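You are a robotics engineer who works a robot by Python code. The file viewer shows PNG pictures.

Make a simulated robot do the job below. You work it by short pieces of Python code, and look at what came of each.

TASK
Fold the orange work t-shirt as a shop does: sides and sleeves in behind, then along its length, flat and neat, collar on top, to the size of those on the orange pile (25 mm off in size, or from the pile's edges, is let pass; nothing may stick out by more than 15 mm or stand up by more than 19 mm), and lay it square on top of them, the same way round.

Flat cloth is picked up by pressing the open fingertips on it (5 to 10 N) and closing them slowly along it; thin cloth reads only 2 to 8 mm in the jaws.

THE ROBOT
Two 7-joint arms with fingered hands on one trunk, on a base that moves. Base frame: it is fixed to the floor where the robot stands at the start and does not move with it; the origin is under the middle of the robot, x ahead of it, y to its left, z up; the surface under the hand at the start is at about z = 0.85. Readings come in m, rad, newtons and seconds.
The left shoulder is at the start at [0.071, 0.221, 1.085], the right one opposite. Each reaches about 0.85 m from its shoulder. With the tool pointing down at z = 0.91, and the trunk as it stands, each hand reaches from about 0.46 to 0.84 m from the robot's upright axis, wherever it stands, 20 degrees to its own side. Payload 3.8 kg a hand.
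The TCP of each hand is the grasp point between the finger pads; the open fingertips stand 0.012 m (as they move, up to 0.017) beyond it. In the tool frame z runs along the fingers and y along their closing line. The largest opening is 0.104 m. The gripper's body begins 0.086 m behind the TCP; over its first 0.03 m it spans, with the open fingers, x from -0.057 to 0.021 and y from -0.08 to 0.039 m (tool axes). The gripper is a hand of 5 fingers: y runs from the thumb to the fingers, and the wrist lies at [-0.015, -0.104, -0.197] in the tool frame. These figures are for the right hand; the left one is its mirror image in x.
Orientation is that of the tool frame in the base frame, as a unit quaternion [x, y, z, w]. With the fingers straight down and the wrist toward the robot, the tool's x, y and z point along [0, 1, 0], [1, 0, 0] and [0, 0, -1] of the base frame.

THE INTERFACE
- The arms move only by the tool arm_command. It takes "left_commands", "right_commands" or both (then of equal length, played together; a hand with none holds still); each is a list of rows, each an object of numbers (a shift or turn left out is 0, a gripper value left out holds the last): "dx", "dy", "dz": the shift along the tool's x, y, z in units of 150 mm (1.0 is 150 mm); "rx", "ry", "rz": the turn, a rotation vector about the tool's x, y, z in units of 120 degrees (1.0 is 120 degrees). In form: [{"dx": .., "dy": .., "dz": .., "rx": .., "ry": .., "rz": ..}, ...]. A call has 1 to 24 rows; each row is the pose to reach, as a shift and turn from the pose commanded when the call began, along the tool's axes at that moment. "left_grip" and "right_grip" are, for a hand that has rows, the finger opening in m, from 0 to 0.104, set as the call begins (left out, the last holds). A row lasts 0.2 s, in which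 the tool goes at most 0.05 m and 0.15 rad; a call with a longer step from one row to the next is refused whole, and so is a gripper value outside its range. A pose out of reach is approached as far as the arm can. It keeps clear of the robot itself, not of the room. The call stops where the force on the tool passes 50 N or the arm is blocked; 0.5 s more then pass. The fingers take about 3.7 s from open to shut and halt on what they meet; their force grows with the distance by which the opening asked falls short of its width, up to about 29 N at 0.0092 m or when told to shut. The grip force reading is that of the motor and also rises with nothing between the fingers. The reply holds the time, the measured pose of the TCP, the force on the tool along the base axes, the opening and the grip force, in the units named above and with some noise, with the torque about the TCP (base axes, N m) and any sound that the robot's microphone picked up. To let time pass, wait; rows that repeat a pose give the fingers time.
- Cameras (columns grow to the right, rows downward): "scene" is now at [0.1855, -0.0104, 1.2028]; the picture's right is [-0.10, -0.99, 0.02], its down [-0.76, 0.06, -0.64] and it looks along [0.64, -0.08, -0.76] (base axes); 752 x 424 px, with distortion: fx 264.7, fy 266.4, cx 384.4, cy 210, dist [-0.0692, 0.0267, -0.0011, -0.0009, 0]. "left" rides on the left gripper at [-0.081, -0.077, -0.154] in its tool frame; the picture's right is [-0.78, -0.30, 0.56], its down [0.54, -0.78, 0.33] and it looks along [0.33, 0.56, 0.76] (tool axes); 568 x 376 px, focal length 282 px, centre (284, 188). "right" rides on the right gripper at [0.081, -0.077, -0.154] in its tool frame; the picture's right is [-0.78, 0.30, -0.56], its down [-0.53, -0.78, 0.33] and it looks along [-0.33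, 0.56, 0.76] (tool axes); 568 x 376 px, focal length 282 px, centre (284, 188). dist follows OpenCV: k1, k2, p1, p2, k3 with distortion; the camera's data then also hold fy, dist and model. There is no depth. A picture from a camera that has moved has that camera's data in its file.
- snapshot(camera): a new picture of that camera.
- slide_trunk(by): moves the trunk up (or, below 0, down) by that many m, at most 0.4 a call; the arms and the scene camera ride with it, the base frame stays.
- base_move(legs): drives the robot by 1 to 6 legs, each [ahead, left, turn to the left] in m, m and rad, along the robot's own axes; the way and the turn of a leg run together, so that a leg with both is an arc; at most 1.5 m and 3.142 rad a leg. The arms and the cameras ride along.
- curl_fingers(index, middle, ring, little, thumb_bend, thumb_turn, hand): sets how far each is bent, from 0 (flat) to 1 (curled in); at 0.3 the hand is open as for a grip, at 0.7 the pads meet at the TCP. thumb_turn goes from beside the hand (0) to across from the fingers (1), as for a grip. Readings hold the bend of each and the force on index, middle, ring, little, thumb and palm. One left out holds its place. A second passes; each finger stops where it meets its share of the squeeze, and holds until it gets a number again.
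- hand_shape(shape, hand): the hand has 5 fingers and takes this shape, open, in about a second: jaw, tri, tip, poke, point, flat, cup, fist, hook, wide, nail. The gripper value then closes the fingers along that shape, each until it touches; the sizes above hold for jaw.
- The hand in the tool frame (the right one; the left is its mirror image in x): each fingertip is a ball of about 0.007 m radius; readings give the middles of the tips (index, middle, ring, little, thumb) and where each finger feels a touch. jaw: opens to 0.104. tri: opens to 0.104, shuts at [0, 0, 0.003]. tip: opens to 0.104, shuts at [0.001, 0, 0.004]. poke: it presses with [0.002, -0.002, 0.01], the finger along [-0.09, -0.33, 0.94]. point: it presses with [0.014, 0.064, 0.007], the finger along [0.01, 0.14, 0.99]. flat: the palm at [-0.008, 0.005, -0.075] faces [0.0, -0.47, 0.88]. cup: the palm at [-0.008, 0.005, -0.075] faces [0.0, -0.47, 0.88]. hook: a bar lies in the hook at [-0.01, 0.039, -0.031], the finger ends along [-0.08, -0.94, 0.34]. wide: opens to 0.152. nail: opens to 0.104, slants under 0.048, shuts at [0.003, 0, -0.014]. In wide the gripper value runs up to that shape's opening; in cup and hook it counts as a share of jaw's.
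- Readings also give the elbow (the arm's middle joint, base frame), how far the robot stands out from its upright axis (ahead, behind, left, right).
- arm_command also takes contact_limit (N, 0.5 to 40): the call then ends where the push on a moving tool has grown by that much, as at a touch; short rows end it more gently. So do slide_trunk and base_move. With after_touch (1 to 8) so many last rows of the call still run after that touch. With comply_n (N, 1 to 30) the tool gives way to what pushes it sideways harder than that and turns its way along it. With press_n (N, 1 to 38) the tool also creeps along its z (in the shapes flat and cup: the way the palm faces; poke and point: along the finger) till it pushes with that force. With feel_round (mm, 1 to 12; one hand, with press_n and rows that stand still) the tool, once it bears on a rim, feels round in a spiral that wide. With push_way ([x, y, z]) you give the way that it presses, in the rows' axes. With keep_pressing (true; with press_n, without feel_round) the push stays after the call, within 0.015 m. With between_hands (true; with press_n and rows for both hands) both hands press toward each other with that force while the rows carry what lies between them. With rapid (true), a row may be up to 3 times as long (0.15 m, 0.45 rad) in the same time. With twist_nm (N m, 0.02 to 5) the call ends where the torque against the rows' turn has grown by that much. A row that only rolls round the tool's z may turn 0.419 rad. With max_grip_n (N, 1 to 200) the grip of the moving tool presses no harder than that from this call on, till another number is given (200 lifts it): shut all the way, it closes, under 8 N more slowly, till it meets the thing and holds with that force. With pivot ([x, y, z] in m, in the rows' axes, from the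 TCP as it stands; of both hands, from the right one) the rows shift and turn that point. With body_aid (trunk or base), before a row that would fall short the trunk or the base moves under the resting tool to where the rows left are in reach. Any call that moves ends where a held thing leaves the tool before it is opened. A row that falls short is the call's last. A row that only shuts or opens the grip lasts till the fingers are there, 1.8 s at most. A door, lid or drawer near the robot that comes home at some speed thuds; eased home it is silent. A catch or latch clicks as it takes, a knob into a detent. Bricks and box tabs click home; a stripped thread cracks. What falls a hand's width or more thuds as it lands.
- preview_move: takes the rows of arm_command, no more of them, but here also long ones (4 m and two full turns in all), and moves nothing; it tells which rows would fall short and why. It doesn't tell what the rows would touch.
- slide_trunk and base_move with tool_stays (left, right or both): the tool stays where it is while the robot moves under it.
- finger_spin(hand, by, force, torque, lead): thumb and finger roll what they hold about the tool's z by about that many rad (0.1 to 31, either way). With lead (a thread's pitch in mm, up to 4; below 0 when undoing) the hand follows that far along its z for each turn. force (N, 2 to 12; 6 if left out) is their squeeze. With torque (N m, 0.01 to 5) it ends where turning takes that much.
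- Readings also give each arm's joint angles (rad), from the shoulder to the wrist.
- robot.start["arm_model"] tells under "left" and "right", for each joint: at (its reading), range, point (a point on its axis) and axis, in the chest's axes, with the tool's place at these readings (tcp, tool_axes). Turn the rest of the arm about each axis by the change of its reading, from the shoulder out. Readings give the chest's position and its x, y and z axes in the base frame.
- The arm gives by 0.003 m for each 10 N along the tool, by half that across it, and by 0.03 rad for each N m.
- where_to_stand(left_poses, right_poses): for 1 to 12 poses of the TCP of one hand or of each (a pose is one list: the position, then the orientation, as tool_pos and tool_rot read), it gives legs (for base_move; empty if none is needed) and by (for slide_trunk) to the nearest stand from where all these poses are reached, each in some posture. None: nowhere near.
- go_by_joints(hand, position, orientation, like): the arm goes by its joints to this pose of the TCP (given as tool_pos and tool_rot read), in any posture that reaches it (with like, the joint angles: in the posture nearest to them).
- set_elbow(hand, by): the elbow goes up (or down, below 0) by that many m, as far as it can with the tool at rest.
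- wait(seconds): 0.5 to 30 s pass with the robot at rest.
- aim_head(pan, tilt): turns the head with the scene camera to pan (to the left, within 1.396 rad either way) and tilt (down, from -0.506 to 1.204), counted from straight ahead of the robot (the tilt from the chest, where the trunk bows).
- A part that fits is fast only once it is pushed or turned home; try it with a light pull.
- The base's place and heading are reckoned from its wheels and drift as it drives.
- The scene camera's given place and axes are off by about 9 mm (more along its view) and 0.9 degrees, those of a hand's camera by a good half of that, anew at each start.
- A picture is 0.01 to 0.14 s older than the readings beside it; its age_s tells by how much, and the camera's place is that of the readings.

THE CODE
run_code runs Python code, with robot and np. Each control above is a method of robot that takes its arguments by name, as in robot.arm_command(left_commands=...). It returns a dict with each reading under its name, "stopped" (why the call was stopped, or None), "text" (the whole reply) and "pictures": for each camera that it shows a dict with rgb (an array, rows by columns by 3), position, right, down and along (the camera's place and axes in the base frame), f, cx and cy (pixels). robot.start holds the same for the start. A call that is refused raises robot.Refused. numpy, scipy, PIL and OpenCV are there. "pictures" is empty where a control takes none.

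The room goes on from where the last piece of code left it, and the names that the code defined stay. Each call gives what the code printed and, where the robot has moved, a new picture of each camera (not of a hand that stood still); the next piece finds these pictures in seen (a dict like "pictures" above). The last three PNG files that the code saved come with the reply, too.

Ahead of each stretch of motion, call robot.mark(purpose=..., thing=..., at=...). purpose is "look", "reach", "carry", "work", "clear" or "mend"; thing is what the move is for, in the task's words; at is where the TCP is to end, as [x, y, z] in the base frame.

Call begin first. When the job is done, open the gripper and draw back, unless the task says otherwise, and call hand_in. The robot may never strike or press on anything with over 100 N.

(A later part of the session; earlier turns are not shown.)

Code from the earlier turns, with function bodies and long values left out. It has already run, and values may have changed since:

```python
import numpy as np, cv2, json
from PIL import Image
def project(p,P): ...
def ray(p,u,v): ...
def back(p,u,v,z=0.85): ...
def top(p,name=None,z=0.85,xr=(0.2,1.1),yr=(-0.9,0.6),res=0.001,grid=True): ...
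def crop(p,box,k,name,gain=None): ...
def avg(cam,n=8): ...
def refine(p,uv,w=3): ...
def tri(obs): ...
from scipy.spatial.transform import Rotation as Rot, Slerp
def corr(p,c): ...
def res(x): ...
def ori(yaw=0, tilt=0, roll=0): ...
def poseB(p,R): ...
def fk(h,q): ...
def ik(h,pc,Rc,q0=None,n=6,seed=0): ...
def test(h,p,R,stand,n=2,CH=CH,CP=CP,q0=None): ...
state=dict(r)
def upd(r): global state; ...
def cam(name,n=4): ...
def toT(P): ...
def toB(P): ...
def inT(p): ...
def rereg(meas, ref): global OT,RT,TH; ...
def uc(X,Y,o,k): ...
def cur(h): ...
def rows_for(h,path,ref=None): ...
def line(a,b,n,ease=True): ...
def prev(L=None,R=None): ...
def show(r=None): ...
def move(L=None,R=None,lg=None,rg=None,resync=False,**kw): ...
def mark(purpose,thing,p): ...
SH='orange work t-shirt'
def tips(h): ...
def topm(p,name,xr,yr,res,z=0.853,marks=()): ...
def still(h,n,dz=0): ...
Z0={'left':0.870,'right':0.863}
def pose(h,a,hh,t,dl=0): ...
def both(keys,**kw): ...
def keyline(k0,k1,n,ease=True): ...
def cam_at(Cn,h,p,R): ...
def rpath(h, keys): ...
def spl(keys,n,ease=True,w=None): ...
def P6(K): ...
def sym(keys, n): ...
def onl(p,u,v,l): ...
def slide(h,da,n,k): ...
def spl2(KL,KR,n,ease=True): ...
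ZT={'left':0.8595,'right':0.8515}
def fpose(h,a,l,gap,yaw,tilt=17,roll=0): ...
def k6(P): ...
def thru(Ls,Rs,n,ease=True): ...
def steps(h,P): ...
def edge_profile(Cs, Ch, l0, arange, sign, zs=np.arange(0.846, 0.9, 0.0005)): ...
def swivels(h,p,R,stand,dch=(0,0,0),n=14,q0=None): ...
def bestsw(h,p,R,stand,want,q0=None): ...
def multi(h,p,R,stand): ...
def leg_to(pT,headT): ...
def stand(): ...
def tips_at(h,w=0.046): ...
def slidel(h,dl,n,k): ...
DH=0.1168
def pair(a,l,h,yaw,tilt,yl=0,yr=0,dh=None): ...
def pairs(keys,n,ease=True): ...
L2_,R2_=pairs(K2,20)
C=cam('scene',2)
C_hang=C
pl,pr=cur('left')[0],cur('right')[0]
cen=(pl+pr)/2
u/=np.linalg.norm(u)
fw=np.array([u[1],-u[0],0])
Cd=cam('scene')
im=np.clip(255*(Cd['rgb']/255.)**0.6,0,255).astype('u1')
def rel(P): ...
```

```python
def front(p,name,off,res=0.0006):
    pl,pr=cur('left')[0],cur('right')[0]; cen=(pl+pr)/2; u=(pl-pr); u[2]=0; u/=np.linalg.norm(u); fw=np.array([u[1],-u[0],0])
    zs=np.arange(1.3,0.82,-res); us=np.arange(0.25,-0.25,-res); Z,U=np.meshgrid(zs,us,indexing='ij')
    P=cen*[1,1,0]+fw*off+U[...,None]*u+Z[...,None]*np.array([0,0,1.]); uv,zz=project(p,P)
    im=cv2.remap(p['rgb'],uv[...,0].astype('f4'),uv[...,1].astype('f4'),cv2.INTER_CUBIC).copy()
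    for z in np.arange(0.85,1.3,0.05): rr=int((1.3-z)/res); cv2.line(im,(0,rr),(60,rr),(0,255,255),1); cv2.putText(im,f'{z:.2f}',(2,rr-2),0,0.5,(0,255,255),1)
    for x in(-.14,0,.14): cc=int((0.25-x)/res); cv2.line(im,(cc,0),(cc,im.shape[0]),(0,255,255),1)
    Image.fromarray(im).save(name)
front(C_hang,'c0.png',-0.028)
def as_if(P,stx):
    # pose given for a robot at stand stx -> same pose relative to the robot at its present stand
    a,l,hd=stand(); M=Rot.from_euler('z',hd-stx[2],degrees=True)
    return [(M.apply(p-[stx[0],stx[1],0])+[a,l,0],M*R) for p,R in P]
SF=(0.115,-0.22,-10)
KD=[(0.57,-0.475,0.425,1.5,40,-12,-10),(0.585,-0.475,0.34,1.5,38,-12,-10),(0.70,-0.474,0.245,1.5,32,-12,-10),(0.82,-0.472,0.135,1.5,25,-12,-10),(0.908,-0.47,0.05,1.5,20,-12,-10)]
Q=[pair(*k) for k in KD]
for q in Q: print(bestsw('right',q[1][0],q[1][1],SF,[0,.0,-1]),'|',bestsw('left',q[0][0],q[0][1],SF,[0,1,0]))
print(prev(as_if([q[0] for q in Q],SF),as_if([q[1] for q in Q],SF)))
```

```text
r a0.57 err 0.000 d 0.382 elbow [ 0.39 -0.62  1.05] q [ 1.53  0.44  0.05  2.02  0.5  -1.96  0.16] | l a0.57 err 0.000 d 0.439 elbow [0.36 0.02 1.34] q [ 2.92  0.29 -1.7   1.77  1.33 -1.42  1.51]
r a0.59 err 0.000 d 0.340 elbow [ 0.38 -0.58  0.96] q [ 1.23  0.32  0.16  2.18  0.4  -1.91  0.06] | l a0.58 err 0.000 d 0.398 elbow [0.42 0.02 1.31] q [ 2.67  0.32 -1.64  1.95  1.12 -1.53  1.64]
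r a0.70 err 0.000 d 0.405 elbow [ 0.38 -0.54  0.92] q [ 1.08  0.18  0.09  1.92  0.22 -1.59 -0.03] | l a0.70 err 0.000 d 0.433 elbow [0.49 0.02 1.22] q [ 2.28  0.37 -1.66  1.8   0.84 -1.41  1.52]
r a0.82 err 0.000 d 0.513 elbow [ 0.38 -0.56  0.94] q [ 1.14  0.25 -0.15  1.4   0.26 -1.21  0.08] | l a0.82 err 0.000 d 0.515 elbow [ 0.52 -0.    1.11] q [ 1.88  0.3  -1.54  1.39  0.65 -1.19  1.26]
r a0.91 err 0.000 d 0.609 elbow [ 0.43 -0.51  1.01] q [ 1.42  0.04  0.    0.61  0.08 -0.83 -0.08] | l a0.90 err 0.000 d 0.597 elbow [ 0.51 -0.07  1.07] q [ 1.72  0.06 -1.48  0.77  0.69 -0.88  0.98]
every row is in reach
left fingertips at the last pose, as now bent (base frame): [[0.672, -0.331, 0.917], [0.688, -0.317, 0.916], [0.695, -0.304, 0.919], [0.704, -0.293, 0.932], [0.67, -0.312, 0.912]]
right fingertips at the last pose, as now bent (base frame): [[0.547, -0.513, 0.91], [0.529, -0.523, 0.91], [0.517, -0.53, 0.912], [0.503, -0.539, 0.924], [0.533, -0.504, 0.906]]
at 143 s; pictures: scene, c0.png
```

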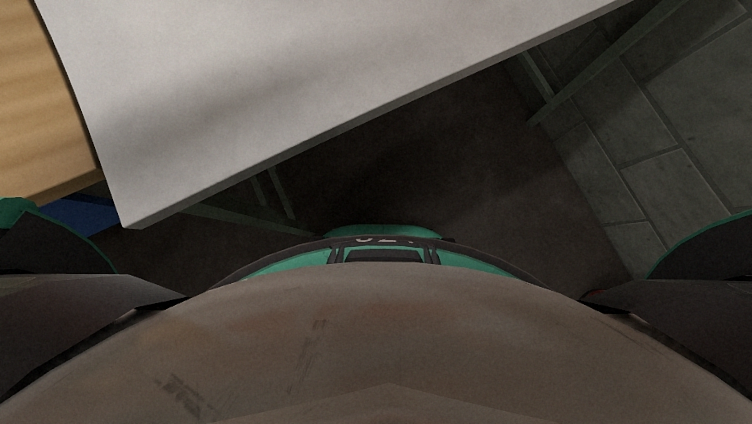

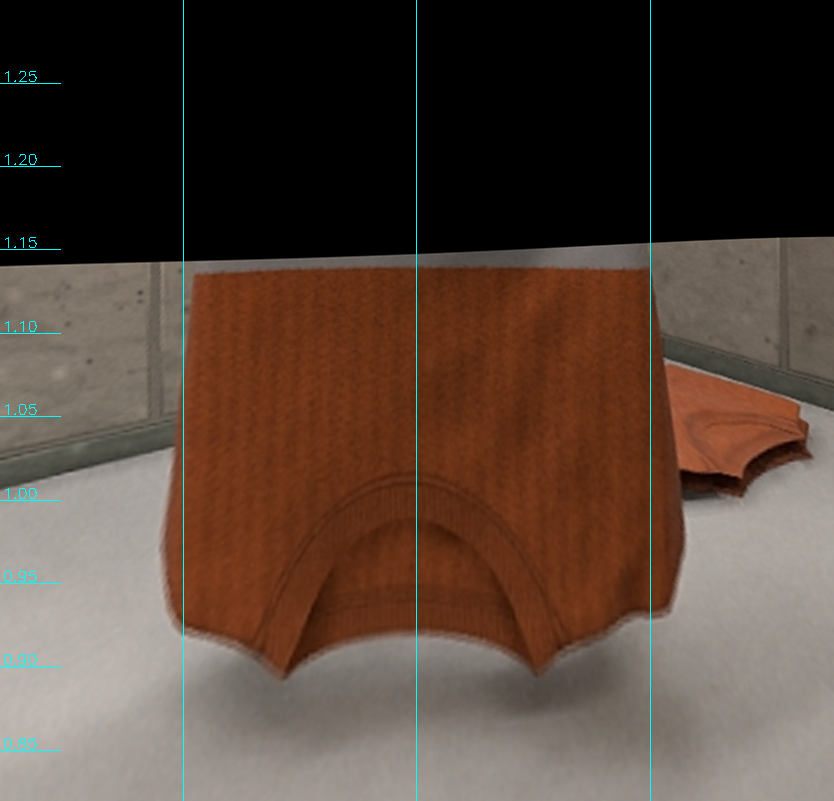

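```python
SF=(0.115,-0.195,-13); S0_=(SF[0]-0.12*np.cos(np.radians(13)),SF[1]+0.12*np.sin(np.radians(13)),-13)
for t_ in(20,25,30):
    q=pair(0.908,-0.47,0.05,1.5,t_,-10,-10); print(t_,bestsw('right',*q[1],SF,[0,.0,-1]),'|',bestsw('left',*q[0],SF,[0,1,0]))
q=pair(0.56,-0.475,0.43,1.5,38,-6,-6); print(bestsw('right',*q[1],S0_,[0,.0,-1]),'|',bestsw('left',*q[0],S0_,[0,1,0]))
Lg,Rg=as_if([q[0]],S0_)[0],as_if([q[1]],S0_)[0]; cg=(Lg[0]+Rg[0])/2; yg=1.5+stand()[2]-S0_[2]; print(cg,yg)
L,R=pairs([(0.545,0.0,0.40,-36,30,0,0),(cg[0],cg[1],0.43,yg,38,-6,-6)],12); print(steps('left',L),steps('right',R)); t=prev(L,R); print(t)
if t.startswith('every'):
    mark('carry',SH,R[-1][0]); upd(robot.aim_head(pan=-0.35,tilt=0.45)); r=move(L,R); show()
    r=upd(robot.set_elbow(hand='right',by=-0.2)); show(); print(r['text'][:300]); print(state['stands out'])
```

```text
20 r a0.91 err 0.003 d 0.623 elbow [ 0.42 -0.5   1.07] q [ 1.66  0.07 -0.52  0.19  0.6  -0.62 -0.09] | l a0.90 err 0.000 d 0.599 elbow [ 0.52 -0.07  1.07] q [ 1.71  0.05 -1.46  0.75  0.63 -0.94  1.04]
25 r a0.91 err 0.000 d 0.614 elbow [ 0.41 -0.49  1.02] q [ 1.45  0.03 -0.    0.52  0.15 -0.68 -0.16] | l a0.90 err 0.000 d 0.588 elbow [ 0.52 -0.06  1.06] q [ 1.68  0.11 -1.46  0.86  0.49 -0.93  1.16]
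30 r a0.91 err 0.000 d 0.605 elbow [ 0.41 -0.49  0.99] q [ 1.34  0.02  0.01  0.68  0.16 -0.64 -0.17] | l a0.90 err 0.000 d 0.579 elbow [ 0.53 -0.05  1.06] q [ 1.69  0.14 -1.55  0.94  0.39 -0.92  1.31]
r a0.56 err 0.000 d 0.491 elbow [ 0.28 -0.54  1.07] q [ 1.62  0.29  0.05  1.52  0.43 -1.65 -0.09] | l a0.56 err 0.000 d 0.529 elbow [ 0.3  -0.01  1.32] q [ 2.71  0.08 -1.75  1.31  1.2  -1.42  1.36]
[ 0.50021855 -0.14046918  1.2965    ] -12.076747606608166
(np.float64(0.016), 0.035) (np.float64(0.017), 0.035)
every row is in reach
left fingertips at the last pose, as now bent (base frame): [[0.48, -0.218, 1.298], [0.494, -0.203, 1.298], [0.499, -0.188, 1.299], [0.503, -0.173, 1.31], [0.477, -0.201, 1.289]]
right fingertips at the last pose, as now bent (base frame): [[0.365, -0.406, 1.294], [0.349, -0.418, 1.292], [0.338, -0.427, 1.293], [0.322, -0.435, 1.304], [0.353, -0.4, 1.285]]
t 147.4 stopped None
left [ 0.5237 -0.0264  1.2988] ypr [-18.   38.1  -0. ] F [-0.3 -0.7 -0.8] w 0.0 gf 29.2 ff [0.0, 0.0, 0.0, 0.0, 0.0, 0.0] elb [0.41 0.33 1.24] q [ 2.3   0.06 -1.22  1.32  0.67 -1.72  1.14]
right [ 0.4753 -0.2549  1.2933] ypr [-18.3  37.9  -0. ] F [-0.9  1.5  0.1] w 0.0 gf 29.1 ff [0.0, 0.0, 0.1, 0.0, 0.0, 0.0] elb [ 0.01 -0.21  1.2 ] q [ 2.49  1.03 -1.6   1.52  1.4  -0.95  0.46]
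t 150.0 stopped None
left [ 0.5239 -0.027   1.2995] ypr [-18.   38.1  -0. ] F [-0.  -1.4 -1.2] w 0.0 gf 28.8 ff [0.0, 0.1, 0.0, 0.1, 0.0, 0.0] elb [0.41 0.33 1.24] q [ 2.3   0.06 -1.22  1.32  0.67 -1.72  1.14]
right [ 0.4752 -0.2547  1.293 ] ypr [-18.2  37.9   0.2] F [-0.9  0.9  0. ] w 0.0 gf 29.5 ff [0.0, 0.0, 0.1, 0.1, 0.0, 0.1] elb [ 0.18 -0.16  1.07] q [ 1.64  0.4  -0.07  1.52  0.55 -1.6   0.01]
time: 150.0
left_tool_pos: [0.4804, -0.2105, 1.2995]
left_tool_rot: [0.853, 0.408, 0.141, 0.295]
left_ft_force: [-0.5, -1.3, -1.2]
left_ft_torque: [0.02, -0.03, 0.07]
left_gripper_width: 0.0
left_gripper_force: 28.8
left_shape: jaw
left_bend: [0.69, 0.7, 0.71, 0.72, 0.68, 1.0]
left_finger forces: [0
[0.66, 0.36, 0.33, 0.4]
at 150 s; pictures: scene, right, left
```

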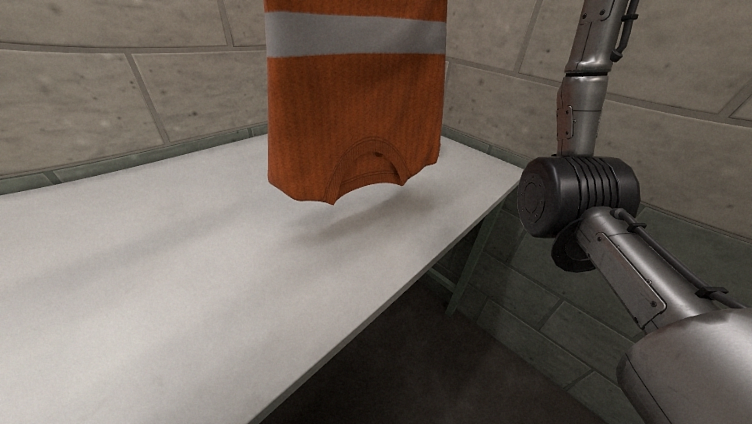

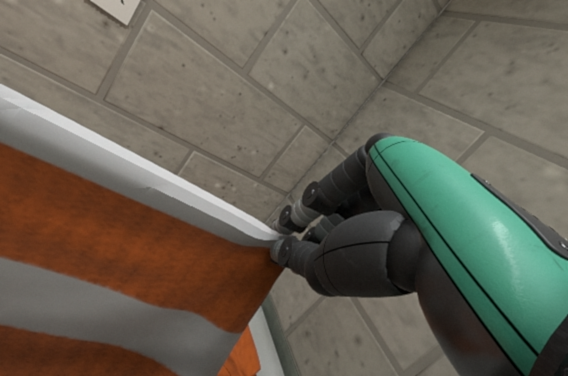

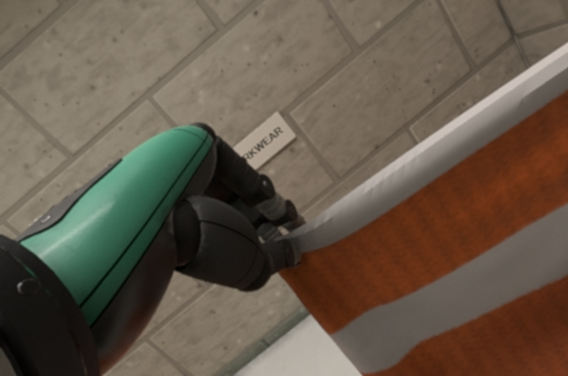

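```python
C=cam('scene',2); crop(C,(230,0,480,230),5,'c0.png',1.4); C_h2=C
lg=leg_to(S0_[:2],np.radians(S0_[2])); print(lg)
mark('carry',SH,q[1][0])
r=upd(robot.base_move(legs=[lg])); CMD={h:cur(h) for h in('left','right')}; show(); print(stand(),state['stands out'])
C=cam('scene',2); top(C,'t0.png',z=0.85,xr=(0.25,1.1),yr=(-0.8,0.3),res=0.0008)
```

```text
[0.12889925883624243, -0.44139767095885263, 0.2369589474475723]
t 154.4 stopped None
left [ 0.5567 -0.3602  1.2986] ypr [-4.7 38.1  0. ] F [-0.  -0.8 -1.2] w 0.0 gf 29.3 ff [0.0, 0.0, 0.1, 0.1, 0.1, 0.0] elb [ 0.36 -0.04  1.24] q [ 2.3   0.06 -1.22  1.32  0.67 -1.72  1.14]
right [ 0.5617 -0.5926  1.2925] ypr [-5.  37.9  0.2] F [-0.9  0.9 -0.1] w 0.0 gf 28.7 ff [0.0, 0.0, 0.0, 0.0, 0.0, 0.0] elb [ 0.26 -0.57  1.07] q [ 1.64  0.4  -0.08  1.52  0.55 -1.6   0.02]
(0.000712220504629674, -0.16307141431033542, -13.11223942103382) [0.67, 0.38, 0.35, 0.4]
at 155 s; pictures: scene, right, left, c0.png, t0.png
```

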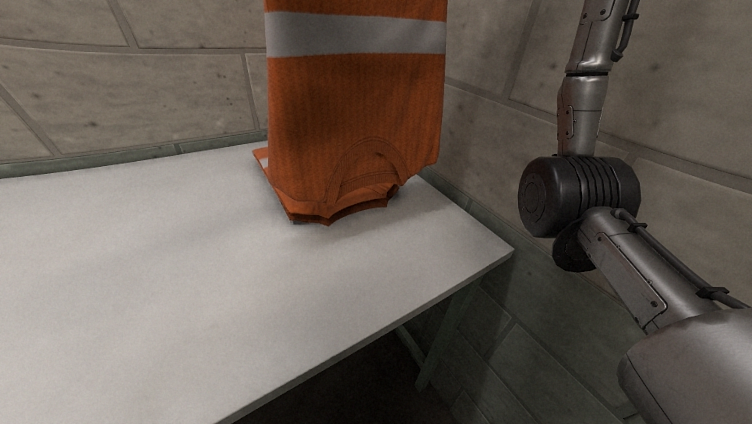

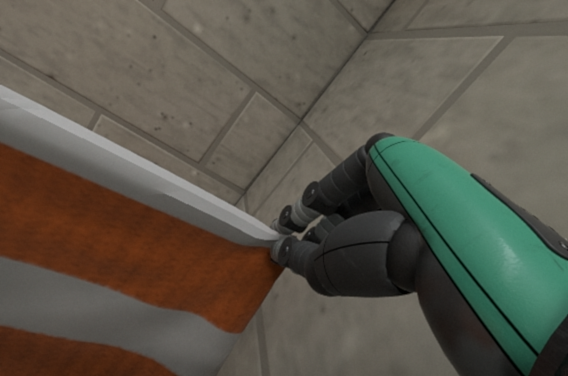

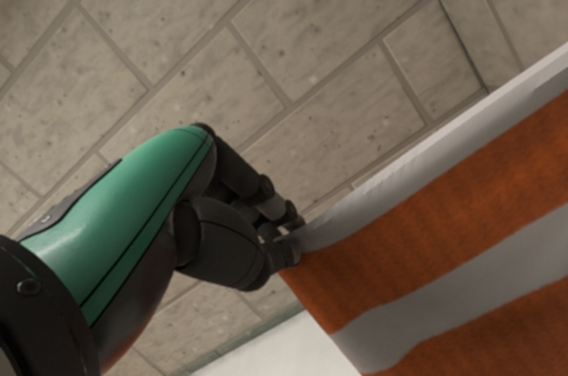

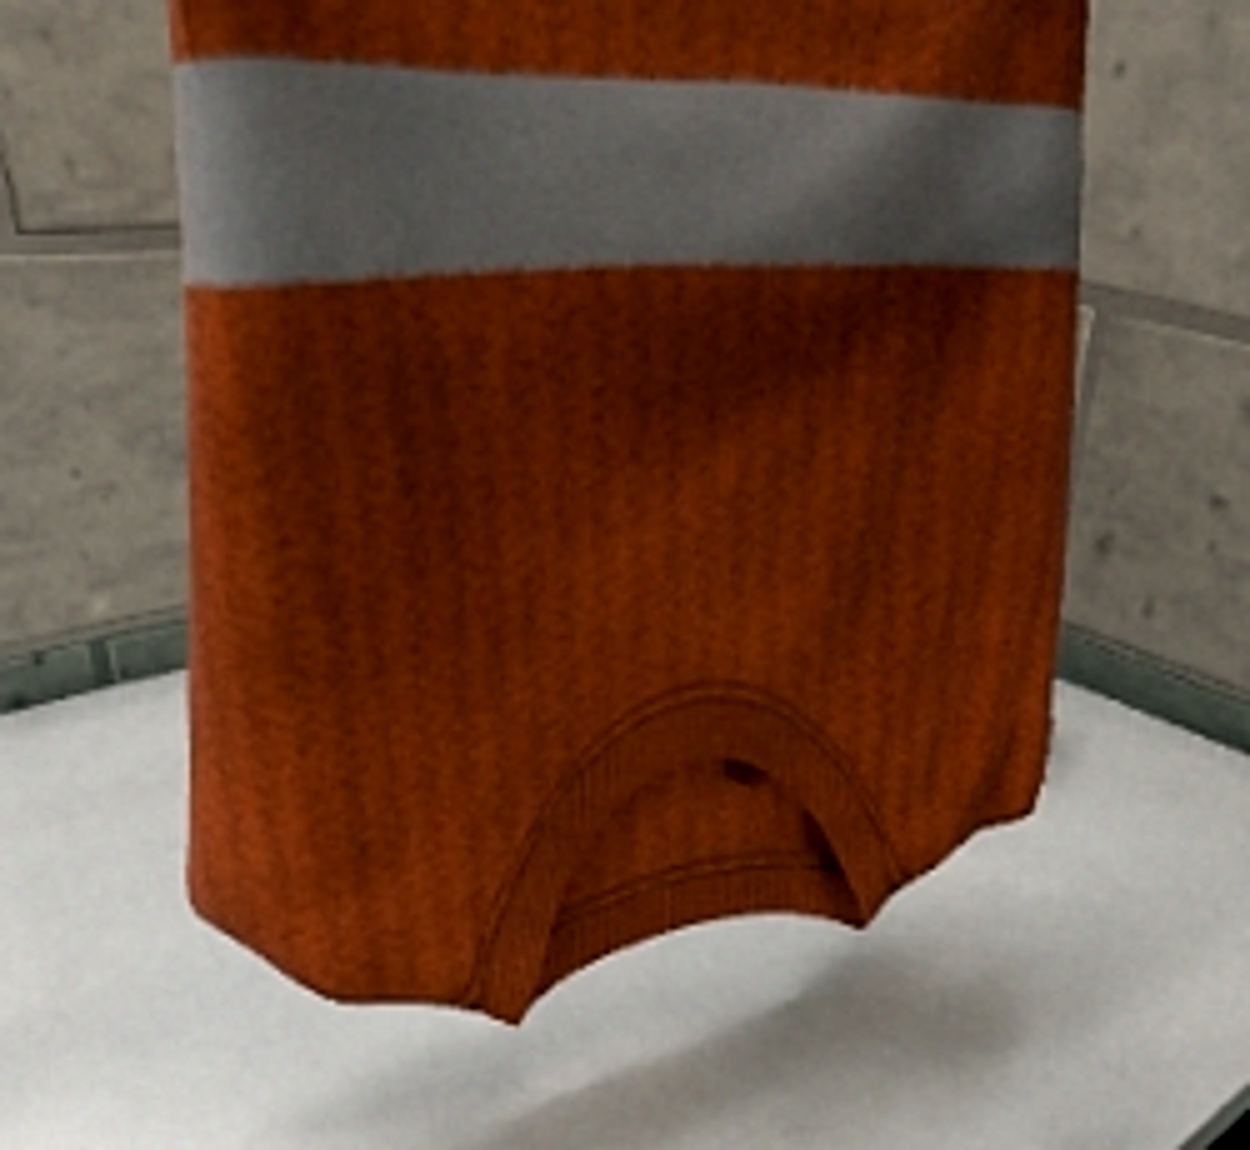

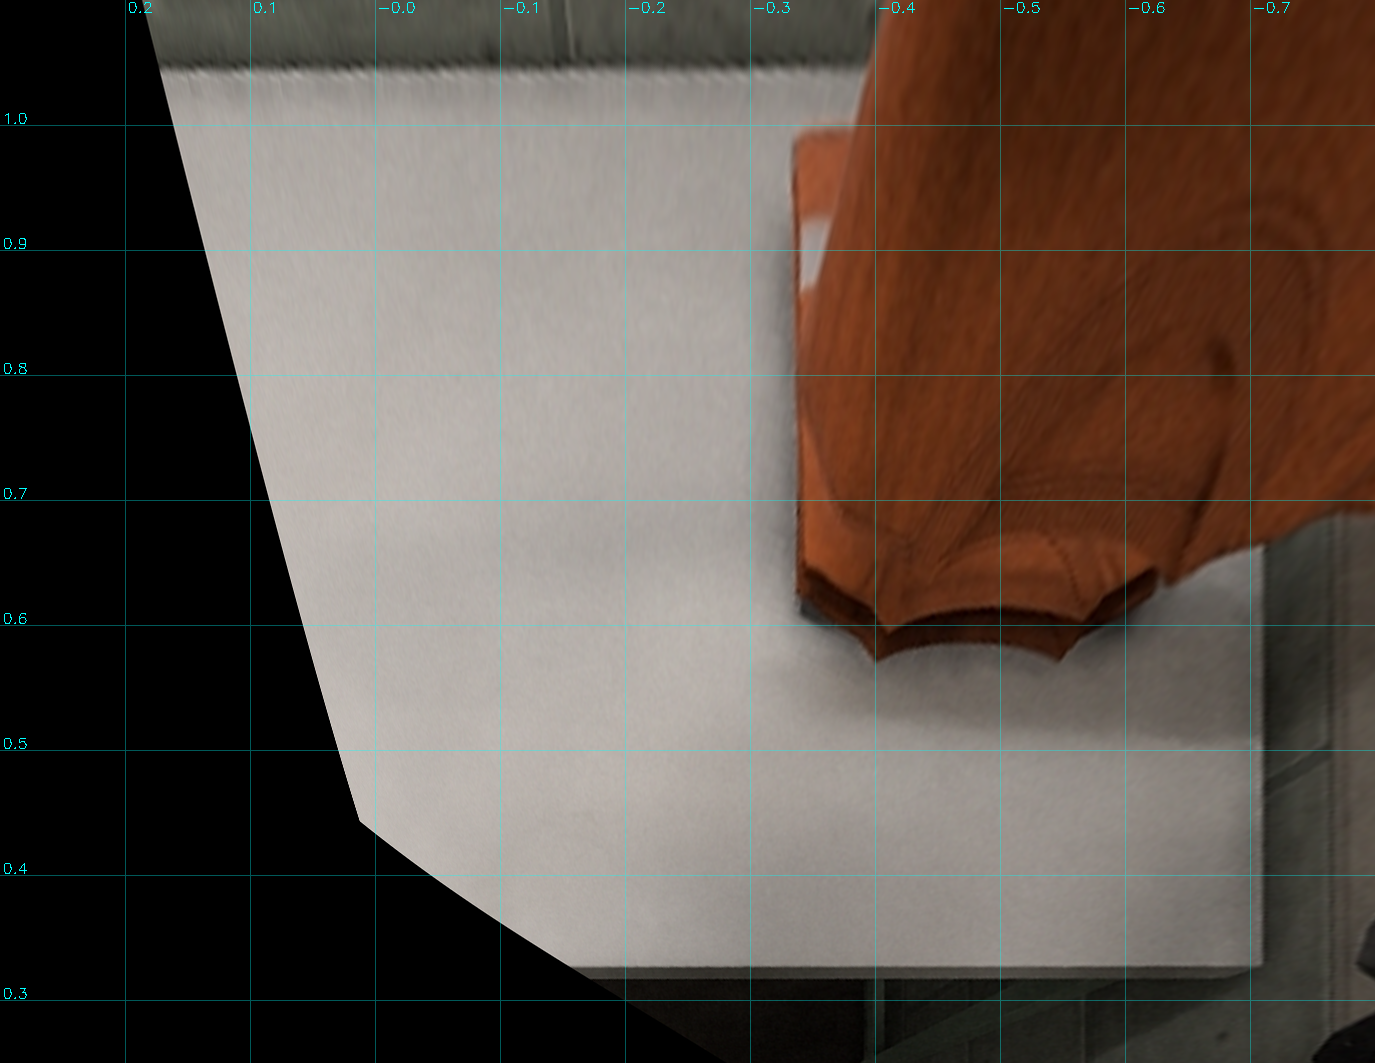

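```python
show()
print(SF,S0_,DH,Z0,ZT)
```

```text
t 154.4 stopped None
left [ 0.5567 -0.3602  1.2986] ypr [-4.7 38.1  0. ] F [-0.  -0.8 -1.2] w 0.0 gf 29.3 ff [0.0, 0.0, 0.1, 0.1, 0.1, 0.0] elb [ 0.36 -0.04  1.24] q [ 2.3   0.06 -1.22  1.32  0.67 -1.72  1.14]
right [ 0.5617 -0.5926  1.2925] ypr [-5.  37.9  0.2] F [-0.9  0.9 -0.1] w 0.0 gf 28.7 ff [0.0, 0.0, 0.0, 0.0, 0.0, 0.0] elb [ 0.26 -0.57  1.07] q [ 1.64  0.4  -0.08  1.52  0.55 -1.6   0.02]
(0.115, -0.195, -13) (np.float64(-0.0019244077742282262), np.float64(-0.16800587347873622), -13) 0.1168 {'left': 0.87, 'right': 0.863} {'left': 0.8595, 'right': 0.8515}
at 155 s; pictures: none, as the robot has not moved
```

```python
ps=cam('scene'); pl=cam('left'); pr=cam('right')
Image.fromarray(cv2.resize(ps['rgb'],None,fx=2,fy=2,interpolation=cv2.INTER_CUBIC)).save('s.png')
Image.fromarray(np.hstack([pl['rgb'],pr['rgb']])).save('h.png')
print(ps['position'],stand())
```

```text
[ 0.17601255 -0.24445244  1.22186516] (0.000712220504629674, -0.16307141431033542, -13.11223942103382)
at 156 s; pictures: s.png, h.png
```

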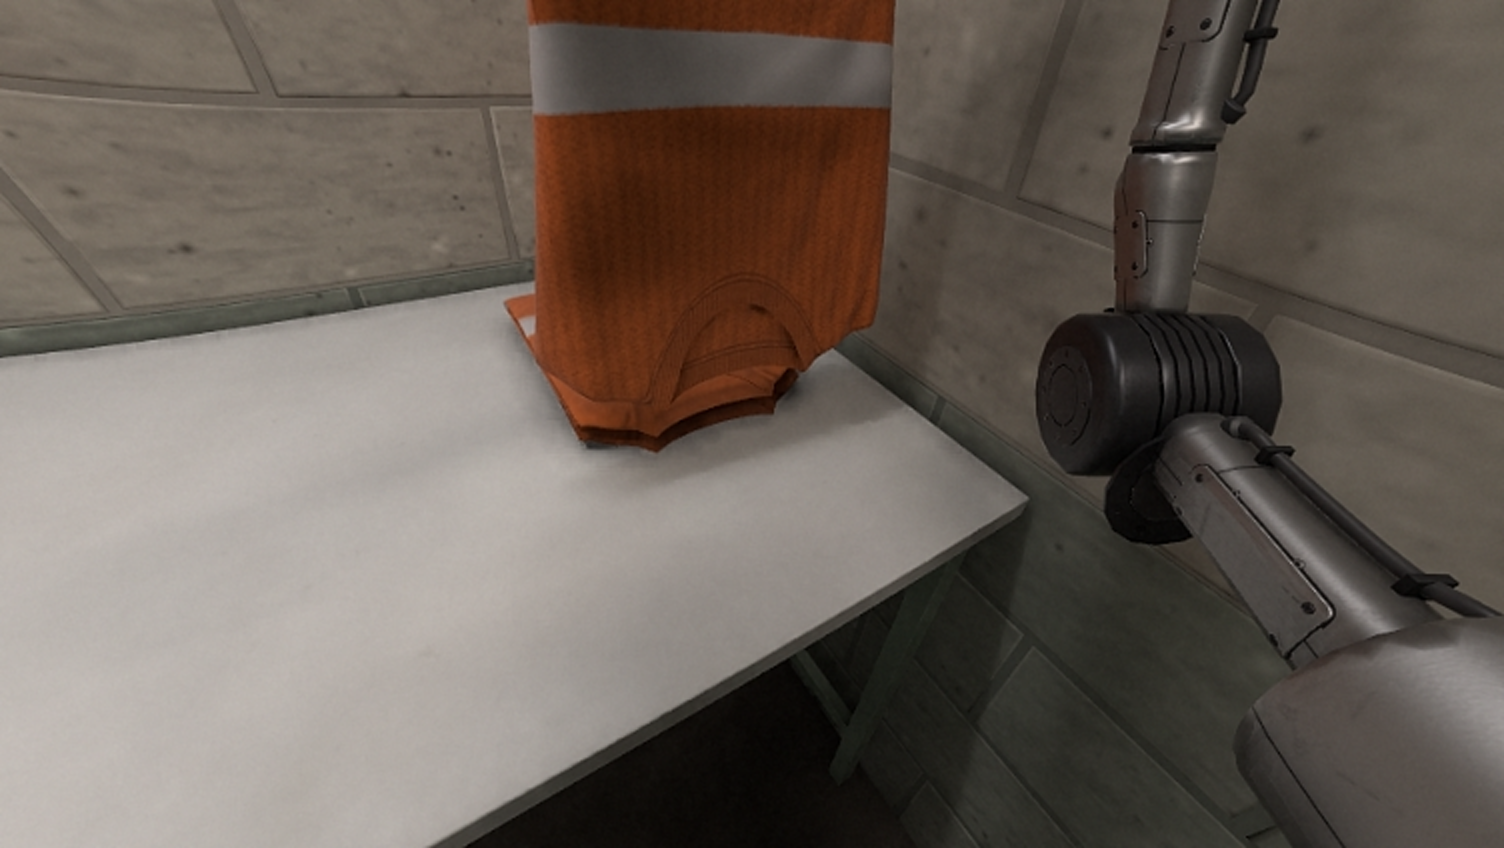

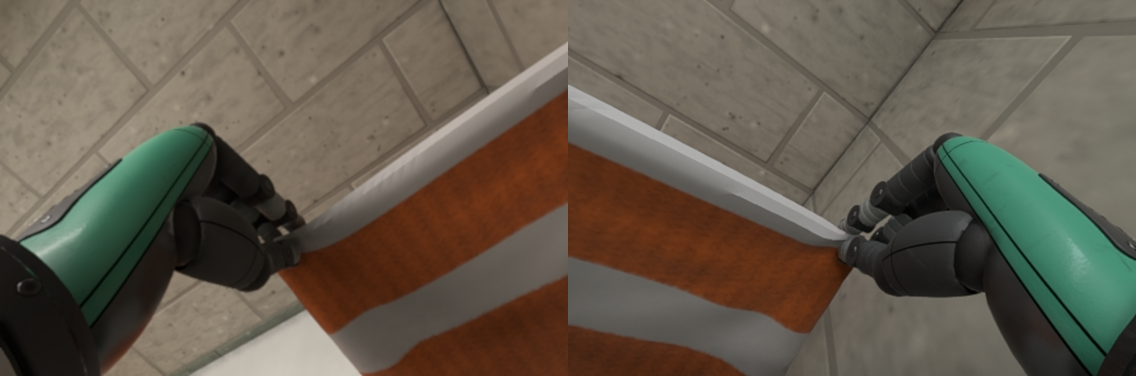

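```python
K1=[(0.56,-0.476,0.43,1.5,38,-6,-6),(0.535,-0.477,0.385,1.5,36,-6,-6),(0.54,-0.477,0.342,1.5,34,-6,-6),(0.60,-0.476,0.300,1.5,32,-7,-7),(0.66,-0.475,0.262,1.5,30,-8,-8),(0.72,-0.474,0.218,1.5,30,-8,-8)]
L,R=pairs(K1,18)
for l,r in zip(L,R): print(l[0].round(3),r[0].round(3))
print(steps('left',L),steps('right',R)); print(prev(L,R))
st=stand()
for k in K1[2:]+[(0.82,-.472,.135,1.5,28,-10,-10),(0.908,-.47,.05,1.5,26,-10,-10)]:
    l,r=pair(*k)
    for s in (st,SF):
        print(np.round(s,2),bestsw('right',*r,s,(0,-0.3,-1),q0=list(state['right_joint angles'])))
```

```text
[ 0.549 -0.36   1.292] [ 0.555 -0.593  1.285]
[ 0.541 -0.36   1.281] [ 0.547 -0.593  1.274]
[ 0.534 -0.36   1.268] [ 0.54  -0.594  1.261]
[ 0.532 -0.36   1.252] [ 0.538 -0.594  1.245]
[ 0.533 -0.36   1.233] [ 0.54  -0.594  1.226]
[ 0.537 -0.36   1.214] [ 0.543 -0.594  1.207]
[ 0.546 -0.36   1.199] [ 0.552 -0.594  1.192]
[ 0.564 -0.36   1.187] [ 0.571 -0.593  1.18 ]
[ 0.587 -0.359  1.176] [ 0.593 -0.593  1.169]
[ 0.606 -0.359  1.164] [ 0.612 -0.593  1.157]
[ 0.624 -0.359  1.153] [ 0.63  -0.592  1.146]
[ 0.641 -0.358  1.142] [ 0.647 -0.592  1.135]
[ 0.658 -0.358  1.131] [ 0.664 -0.592  1.124]
[ 0.673 -0.358  1.121] [ 0.679 -0.591  1.114]
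[ 0.687 -0.358  1.111] [ 0.693 -0.591  1.104]
[ 0.699 -0.358  1.102] [ 0.705 -0.591  1.095]
[ 0.709 -0.357  1.094] [ 0.715 -0.591  1.087]
[ 0.717 -0.357  1.088] [ 0.723 -0.591  1.081]
(np.float64(0.025), 0.016) (np.float64(0.025), 0.016)
every row is in reach
left fingertips at the last pose, as now bent (base frame): [[0.545, -0.594, 1.087], [0.557, -0.577, 1.086], [0.557, -0.561, 1.088], [0.559, -0.547, 1.1], [0.539, -0.576, 1.08]]
right fingertips at the last pose, as now bent (base frame): [[0.481, -0.805, 1.081], [0.457, -0.813, 1.079], [0.455, -0.831, 1.081], [0.443, -0.843, 1.093], [0.466, -0.804, 1.077]]
[  0.    -0.16 -13.11] r a0.54 err 0.000 d 0.442 elbow [ 0.23 -0.59  1.  ] q [ 1.34  0.52 -0.01  1.76  0.65 -1.61  0.06]
[  0.12  -0.2  -13.  ] r a0.54 err 0.000 d 0.350 elbow [ 0.31 -0.64  0.99] q [ 1.23  0.64  0.14  2.14  0.83 -1.85  0.24]
[  0.    -0.16 -13.11] r a0.60 err 0.000 d 0.473 elbow [ 0.24 -0.56  0.99] q [ 1.32  0.42 -0.07  1.61  0.54 -1.48  0.02]
[  0.12  -0.2  -13.  ] r a0.60 err 0.000 d 0.370 elbow [ 0.32 -0.61  0.96] q [ 1.15  0.51  0.08  2.06  0.64 -1.75  0.15]
[  0.    -0.16 -13.11] r a0.66 err 0.000 d 0.515 elbow [ 0.26 -0.54  1.  ] q [ 1.36  0.35 -0.13  1.39  0.46 -1.33 -0.01]
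[  0.12  -0.2  -13.  ] r a0.66 err 0.000 d 0.404 elbow [ 0.34 -0.59  0.94] q [ 1.13  0.41 -0.    1.92  0.5  -1.62  0.1 ]
[  0.    -0.16 -13.11] r a0.72 err 0.000 d 0.557 elbow [ 0.27 -0.53  1.01] q [ 1.41  0.28 -0.18  1.12  0.43 -1.11 -0.06]
[  0.12  -0.2  -13.  ] r a0.72 err 0.000 d 0.442 elbow [ 0.34 -0.57  0.93] q [ 1.1   0.34 -0.06  1.76  0.42 -1.43  0.06]
[  0.    -0.16 -13.11] r a0.82 err 0.017 d 0.623 elbow [ 0.3  -0.48  1.1 ] q [ 1.74  0.06 -0.03  0.19  0.25 -0.58 -0.25]
[  0.12  -0.2  -13.  ] r a0.82 err 0.000 d 0.524 elbow [ 0.37 -0.54  0.94] q [ 1.16  0.24 -0.17  1.34  0.3  -1.11  0.05]
[  0.    -0.16 -13.11] r a0.91 err 0.098 d 0.623 elbow [ 0.31 -0.46  1.06] q [ 1.61  0.02  0.03  0.19  0.15 -0.4  -0.2 ]
[  0.12  -0.2  -13.  ] r a0.91 err 0.000 d 0.612 elbow [ 0.41 -0.51  1.01] q [ 1.43  0.11 -0.27  0.56  0.33 -0.66 -0.04]
at 156 s; pictures: scene
```

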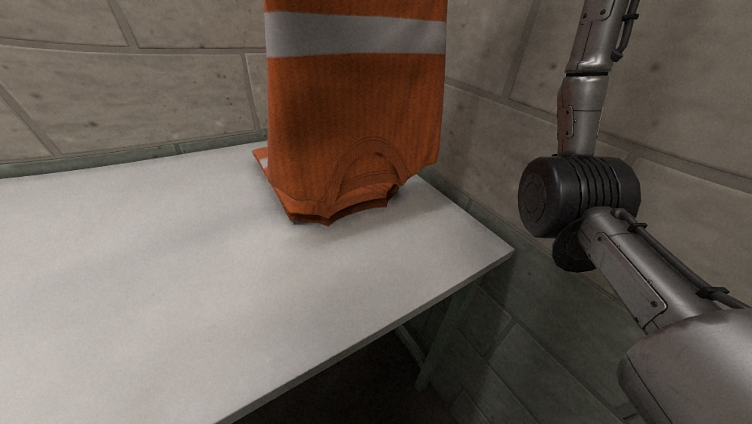

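```python
mark('carry',SH,(0.908,-0.47,0.915))
K1=[(0.56,-0.476,0.43,1.5,38,-6,-6),(0.54,-0.477,0.395,1.5,36,-6,-6),(0.535,-0.477,0.358,1.5,34,-6,-6)]
L,R=pairs(K1,6)
print(steps('left',L),steps('right',R))
r=move(L,R); show()
ps=cam('scene'); crop(ps,(200,0,520,260),4,'s.png')
```

```text
(np.float64(0.015), 0.014) (np.float64(0.015), 0.014)
t 158.4 stopped None
left [ 0.5319 -0.3586  1.2287] ypr [-4.4 34.  -0.1] F [ 0.2 -1.  -0.8] w 0.0 gf 29.0 ff [0.0, 0.0, 0.0, 0.0, 0.0, 0.0] elb [ 0.37 -0.02  1.22] q [ 2.25  0.12 -1.29  1.53  0.74 -1.8   1.31]
right [ 0.5386 -0.5921  1.2216] ypr [-4.3 34.3 -0.3] F [-1.   0.9  0.4] w 0.0 gf 29.4 ff [0.1, 0.0, 0.0, 0.0, 0.0, 0.1] elb [ 0.24 -0.58  1.01] q [ 1.41  0.45 -0.    1.74  0.59 -1.66  0.04]
at 159 s; pictures: scene, right, left, s.png
```

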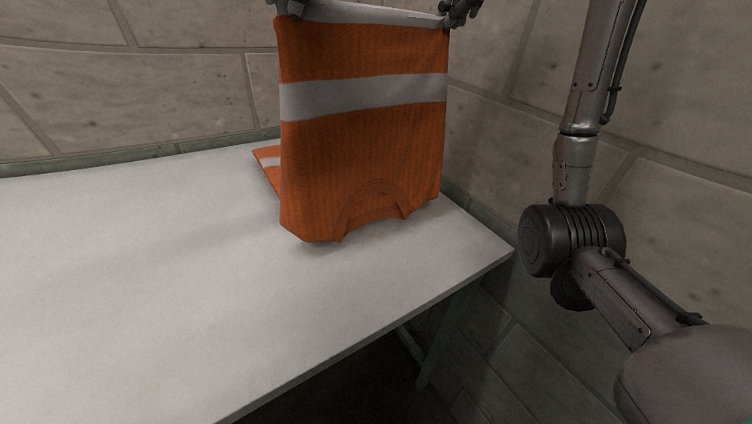

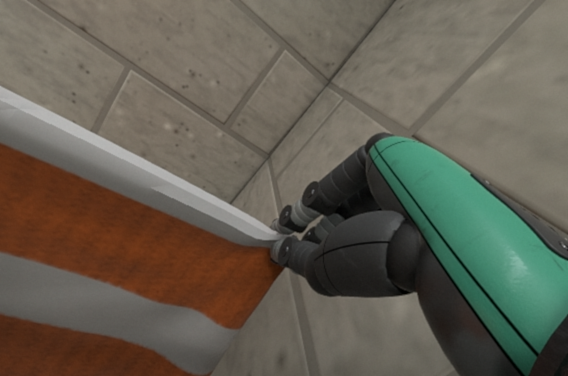

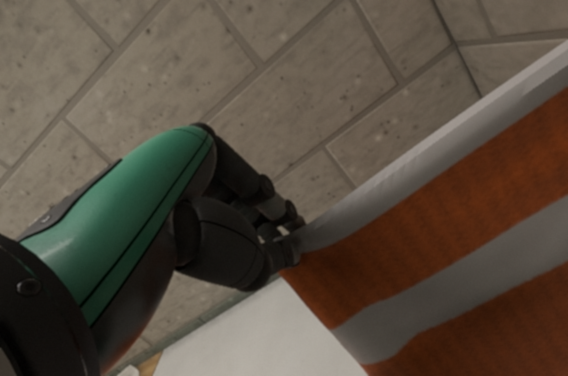

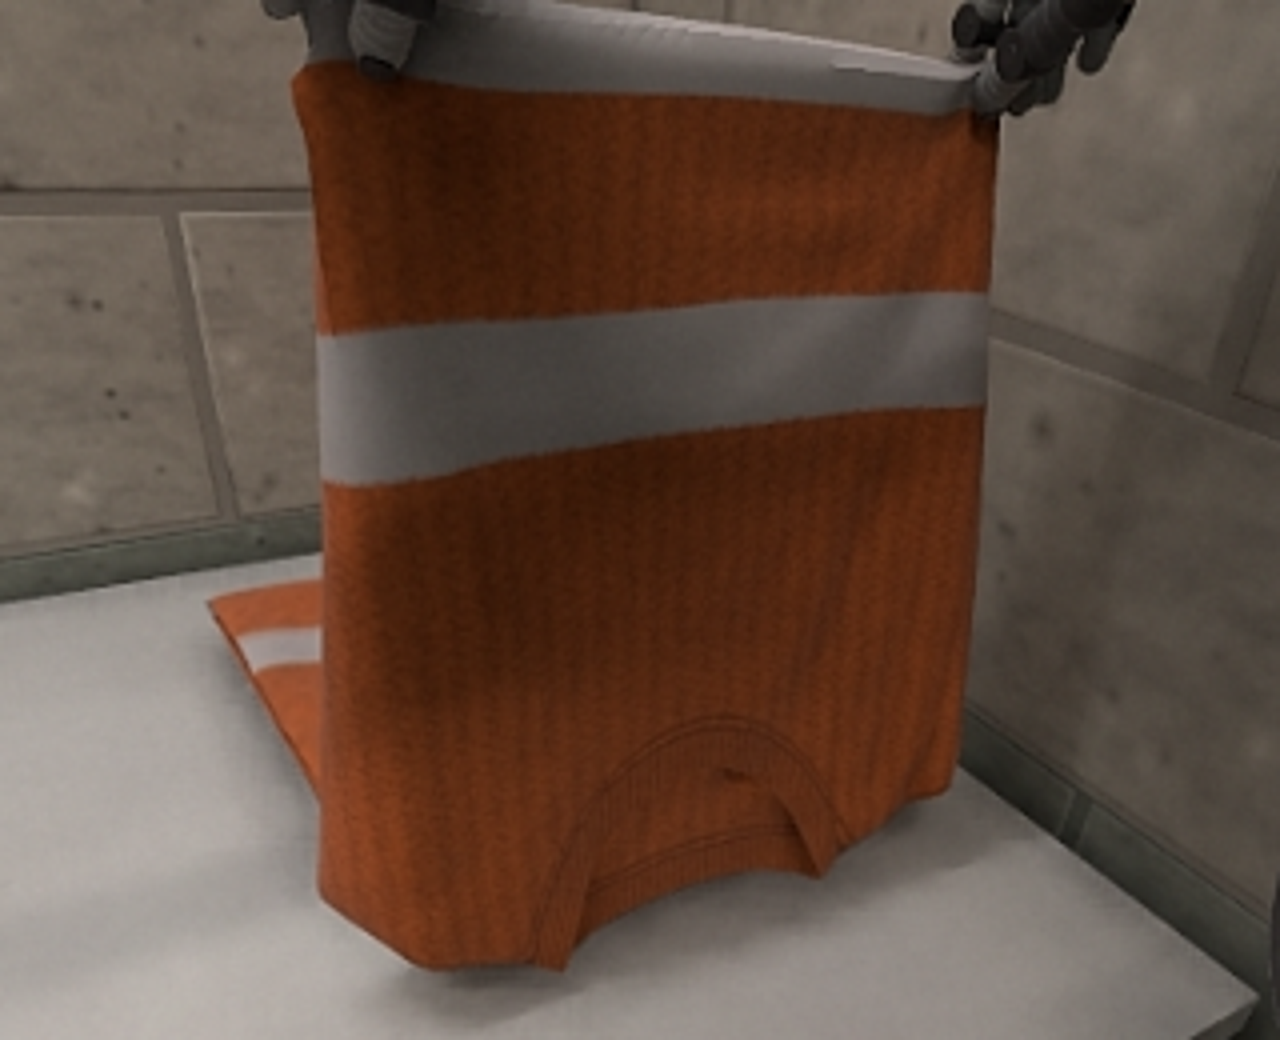

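```python
p1=dict(ps); p0=dict(ps); p0['position']=ps['position']+np.array([-0.024,0.001,-0.0705])
pts={'Lsil':((267.5,182.5),(280,222.5)),'Lcorner':((295,199),(305,241.3)),'Ltip':((333,202.5),(341,242.5)),'Rtip':((404,185.5),(405.5,219.5)),'Rcorner':((436,162),(437.5,198)),'neck':((377,136.5),(380,179)),'stripeL':((267.5,57.5),(281,121)),'stripeR':((445.5,53.5),(446.5,101.5))}
for k,(a,b) in pts.items():
    X=tri([(p0,a),(p1,b)]); print(k,X.round(3),project(p1,X)[0].round(1),b)
```

```text
Lsil [ 0.56  -0.304  0.903] [278.8 222.9] (280, 222.5)
Lcorner [ 0.496 -0.328  0.902] [304.6 241.4] (305, 241.3)
Ltip [ 0.478 -0.385  0.889] [340.3 242.7] (341, 242.5)
Rtip [ 0.495 -0.544  0.868] [405.7 219.5] (405.5, 219.5)
Rcorner [ 0.474 -0.601  0.919] [437. 198.] (437.5, 198)
neck [ 0.513 -0.482  0.973] [380.4 179. ] (380, 179)
stripeL [ 0.53  -0.326  1.093] [280.6 121. ] (281, 121)
stripeR [ 0.507 -0.602  1.102] [446.2 101.5] (446.5, 101.5)
at 159 s; pictures: none, as the robot has not moved
```

```python
K1=[(0.535,-0.477,0.358,1.5,34,-6,-6),(0.545,-0.478,0.333,1.5,33,-6,-6),(0.59,-0.478,0.300,1.5,32,-7,-7),(0.655,-0.477,0.258,1.5,30,-8,-8),(0.73,-0.476,0.208,1.5,30,-8,-8)]
L,R=pairs(K1,16)
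print(steps('left',L),steps('right',R)); t=prev(L,R); print(t[:60])
if t.startswith('every'):
    r=move(L,R); show()
    ps=cam('scene'); crop(ps,(200,20,520,280),4,'s.png')
```

```text
(np.float64(0.019), 0.013) (np.float64(0.019), 0.013)
every row is in reach
left fingertips at the last pose, as n
t 162.8 stopped None
left [ 0.7271 -0.3584  1.0781] ypr [-6.4 30.2  0.2] F [ 0.1 -1.  -0.6] w 0.0 gf 29.5 ff [0.0, 0.1, 0.0, 0.0, 0.0, 0.0] elb [ 0.4  -0.03  1.13] q [ 1.94  0.11 -1.45  1.09  0.58 -1.24  1.2 ]
right [ 0.7335 -0.5906  1.0725] ypr [-6.3 30.  -0.3] F [-1.1  1.   0.2] w 0.0 gf 29.2 ff [0.0, 0.0, 0.0, 0.0, 0.0, 0.1] elb [ 0.27 -0.53  1.01] q [ 1.44  0.25 -0.2   1.05  0.41 -1.06 -0.06]
at 163 s; pictures: scene, right, left, s.png
```

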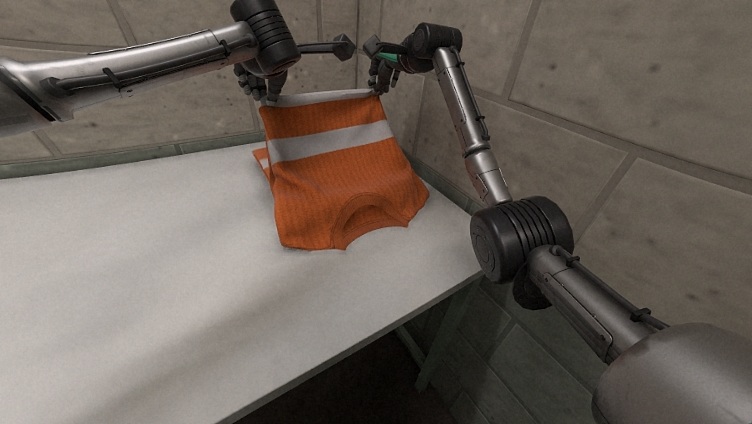

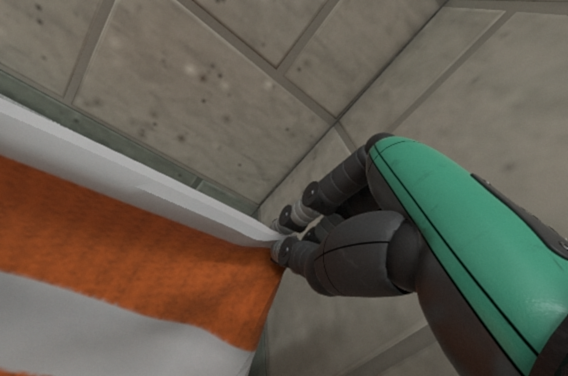

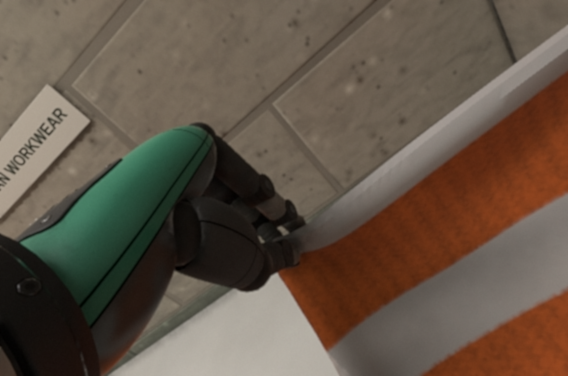

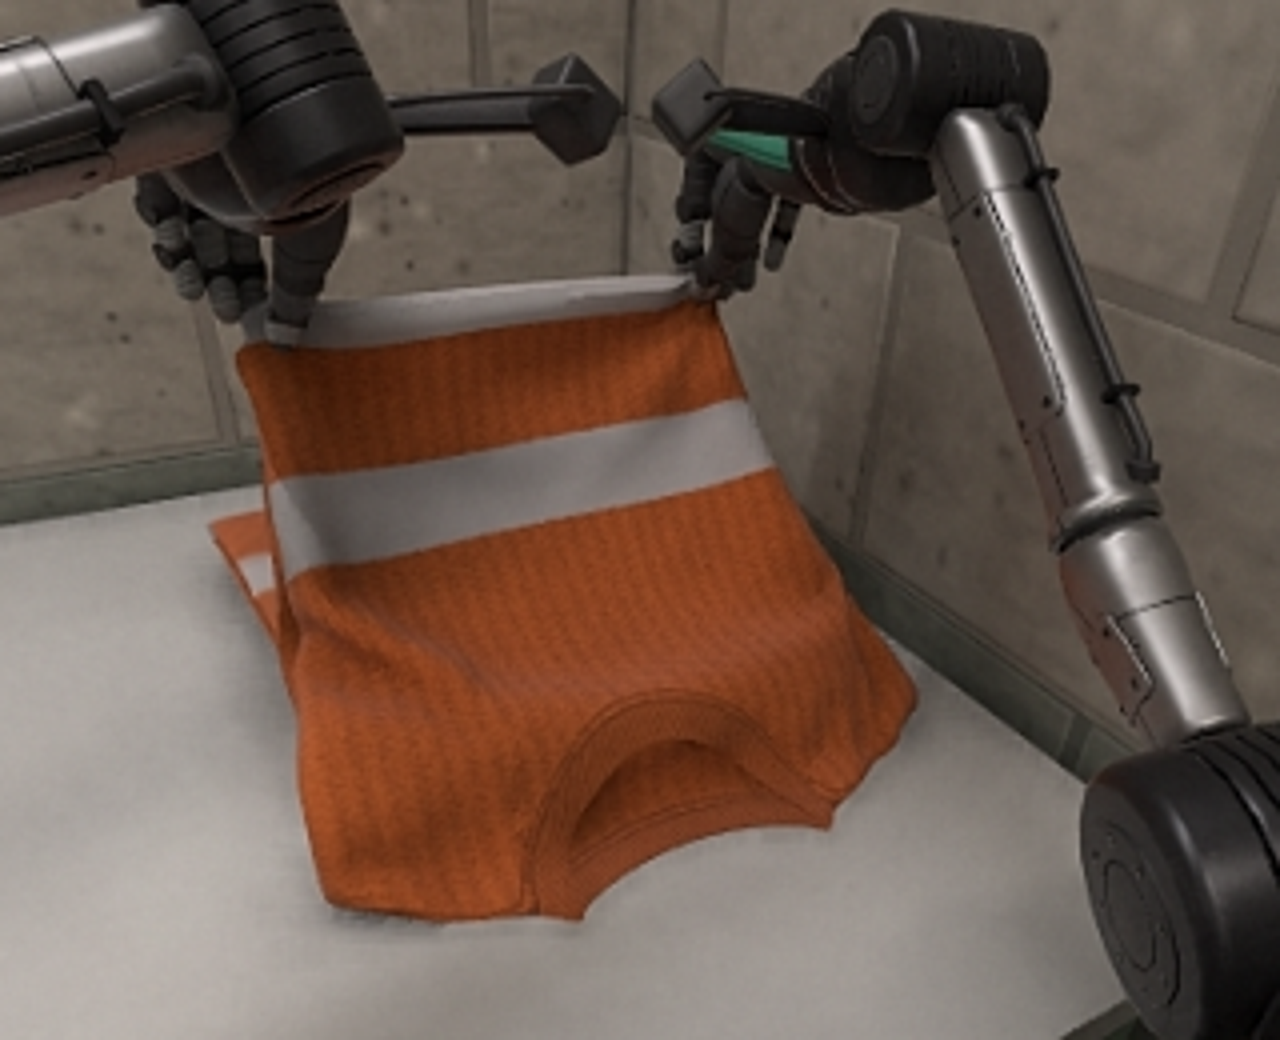

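```python
def px(X,Y,o=(200,20),k=4): return (o[0]+X/k-0.375,o[1]+Y/k-0.375)
for k,(X,Y,z) in {'Ltip':(582,918,.855),'Rtip':(830,828,.855),'Lsh':(330,900,.865),'Lsh2':(300,790,.88),'Lcr':(445,920,.86),'Rsh':(915,700,.87),'Rsh1':(895,740,.865),'Rmid':(850,595,.90),'Lmid':(295,650,.91),'pileLfar':(210,525,.88)}.items():
    print(k,back(ps,*px(X,Y),z).round(3))
top(ps,'t.png',z=0.87,xr=(0.35,1.0),yr=(-0.8,-0.15),res=0.0007)
```

```text
Ltip [ 0.491 -0.4    0.855]
Rtip [ 0.488 -0.545  0.855]
Lsh [ 0.547 -0.3    0.865]
Lsh2 [ 0.611 -0.307  0.88 ]
Lcr [ 0.515 -0.343  0.86 ]
Rsh [ 0.545 -0.651  0.87 ]
Rsh1 [ 0.523 -0.618  0.865]
Rmid [ 0.624 -0.657  0.9  ]
Lmid [ 0.689 -0.33   0.91 ]
pileLfar [ 0.922 -0.329  0.88 ]
at 163 s; pictures: t.png
```

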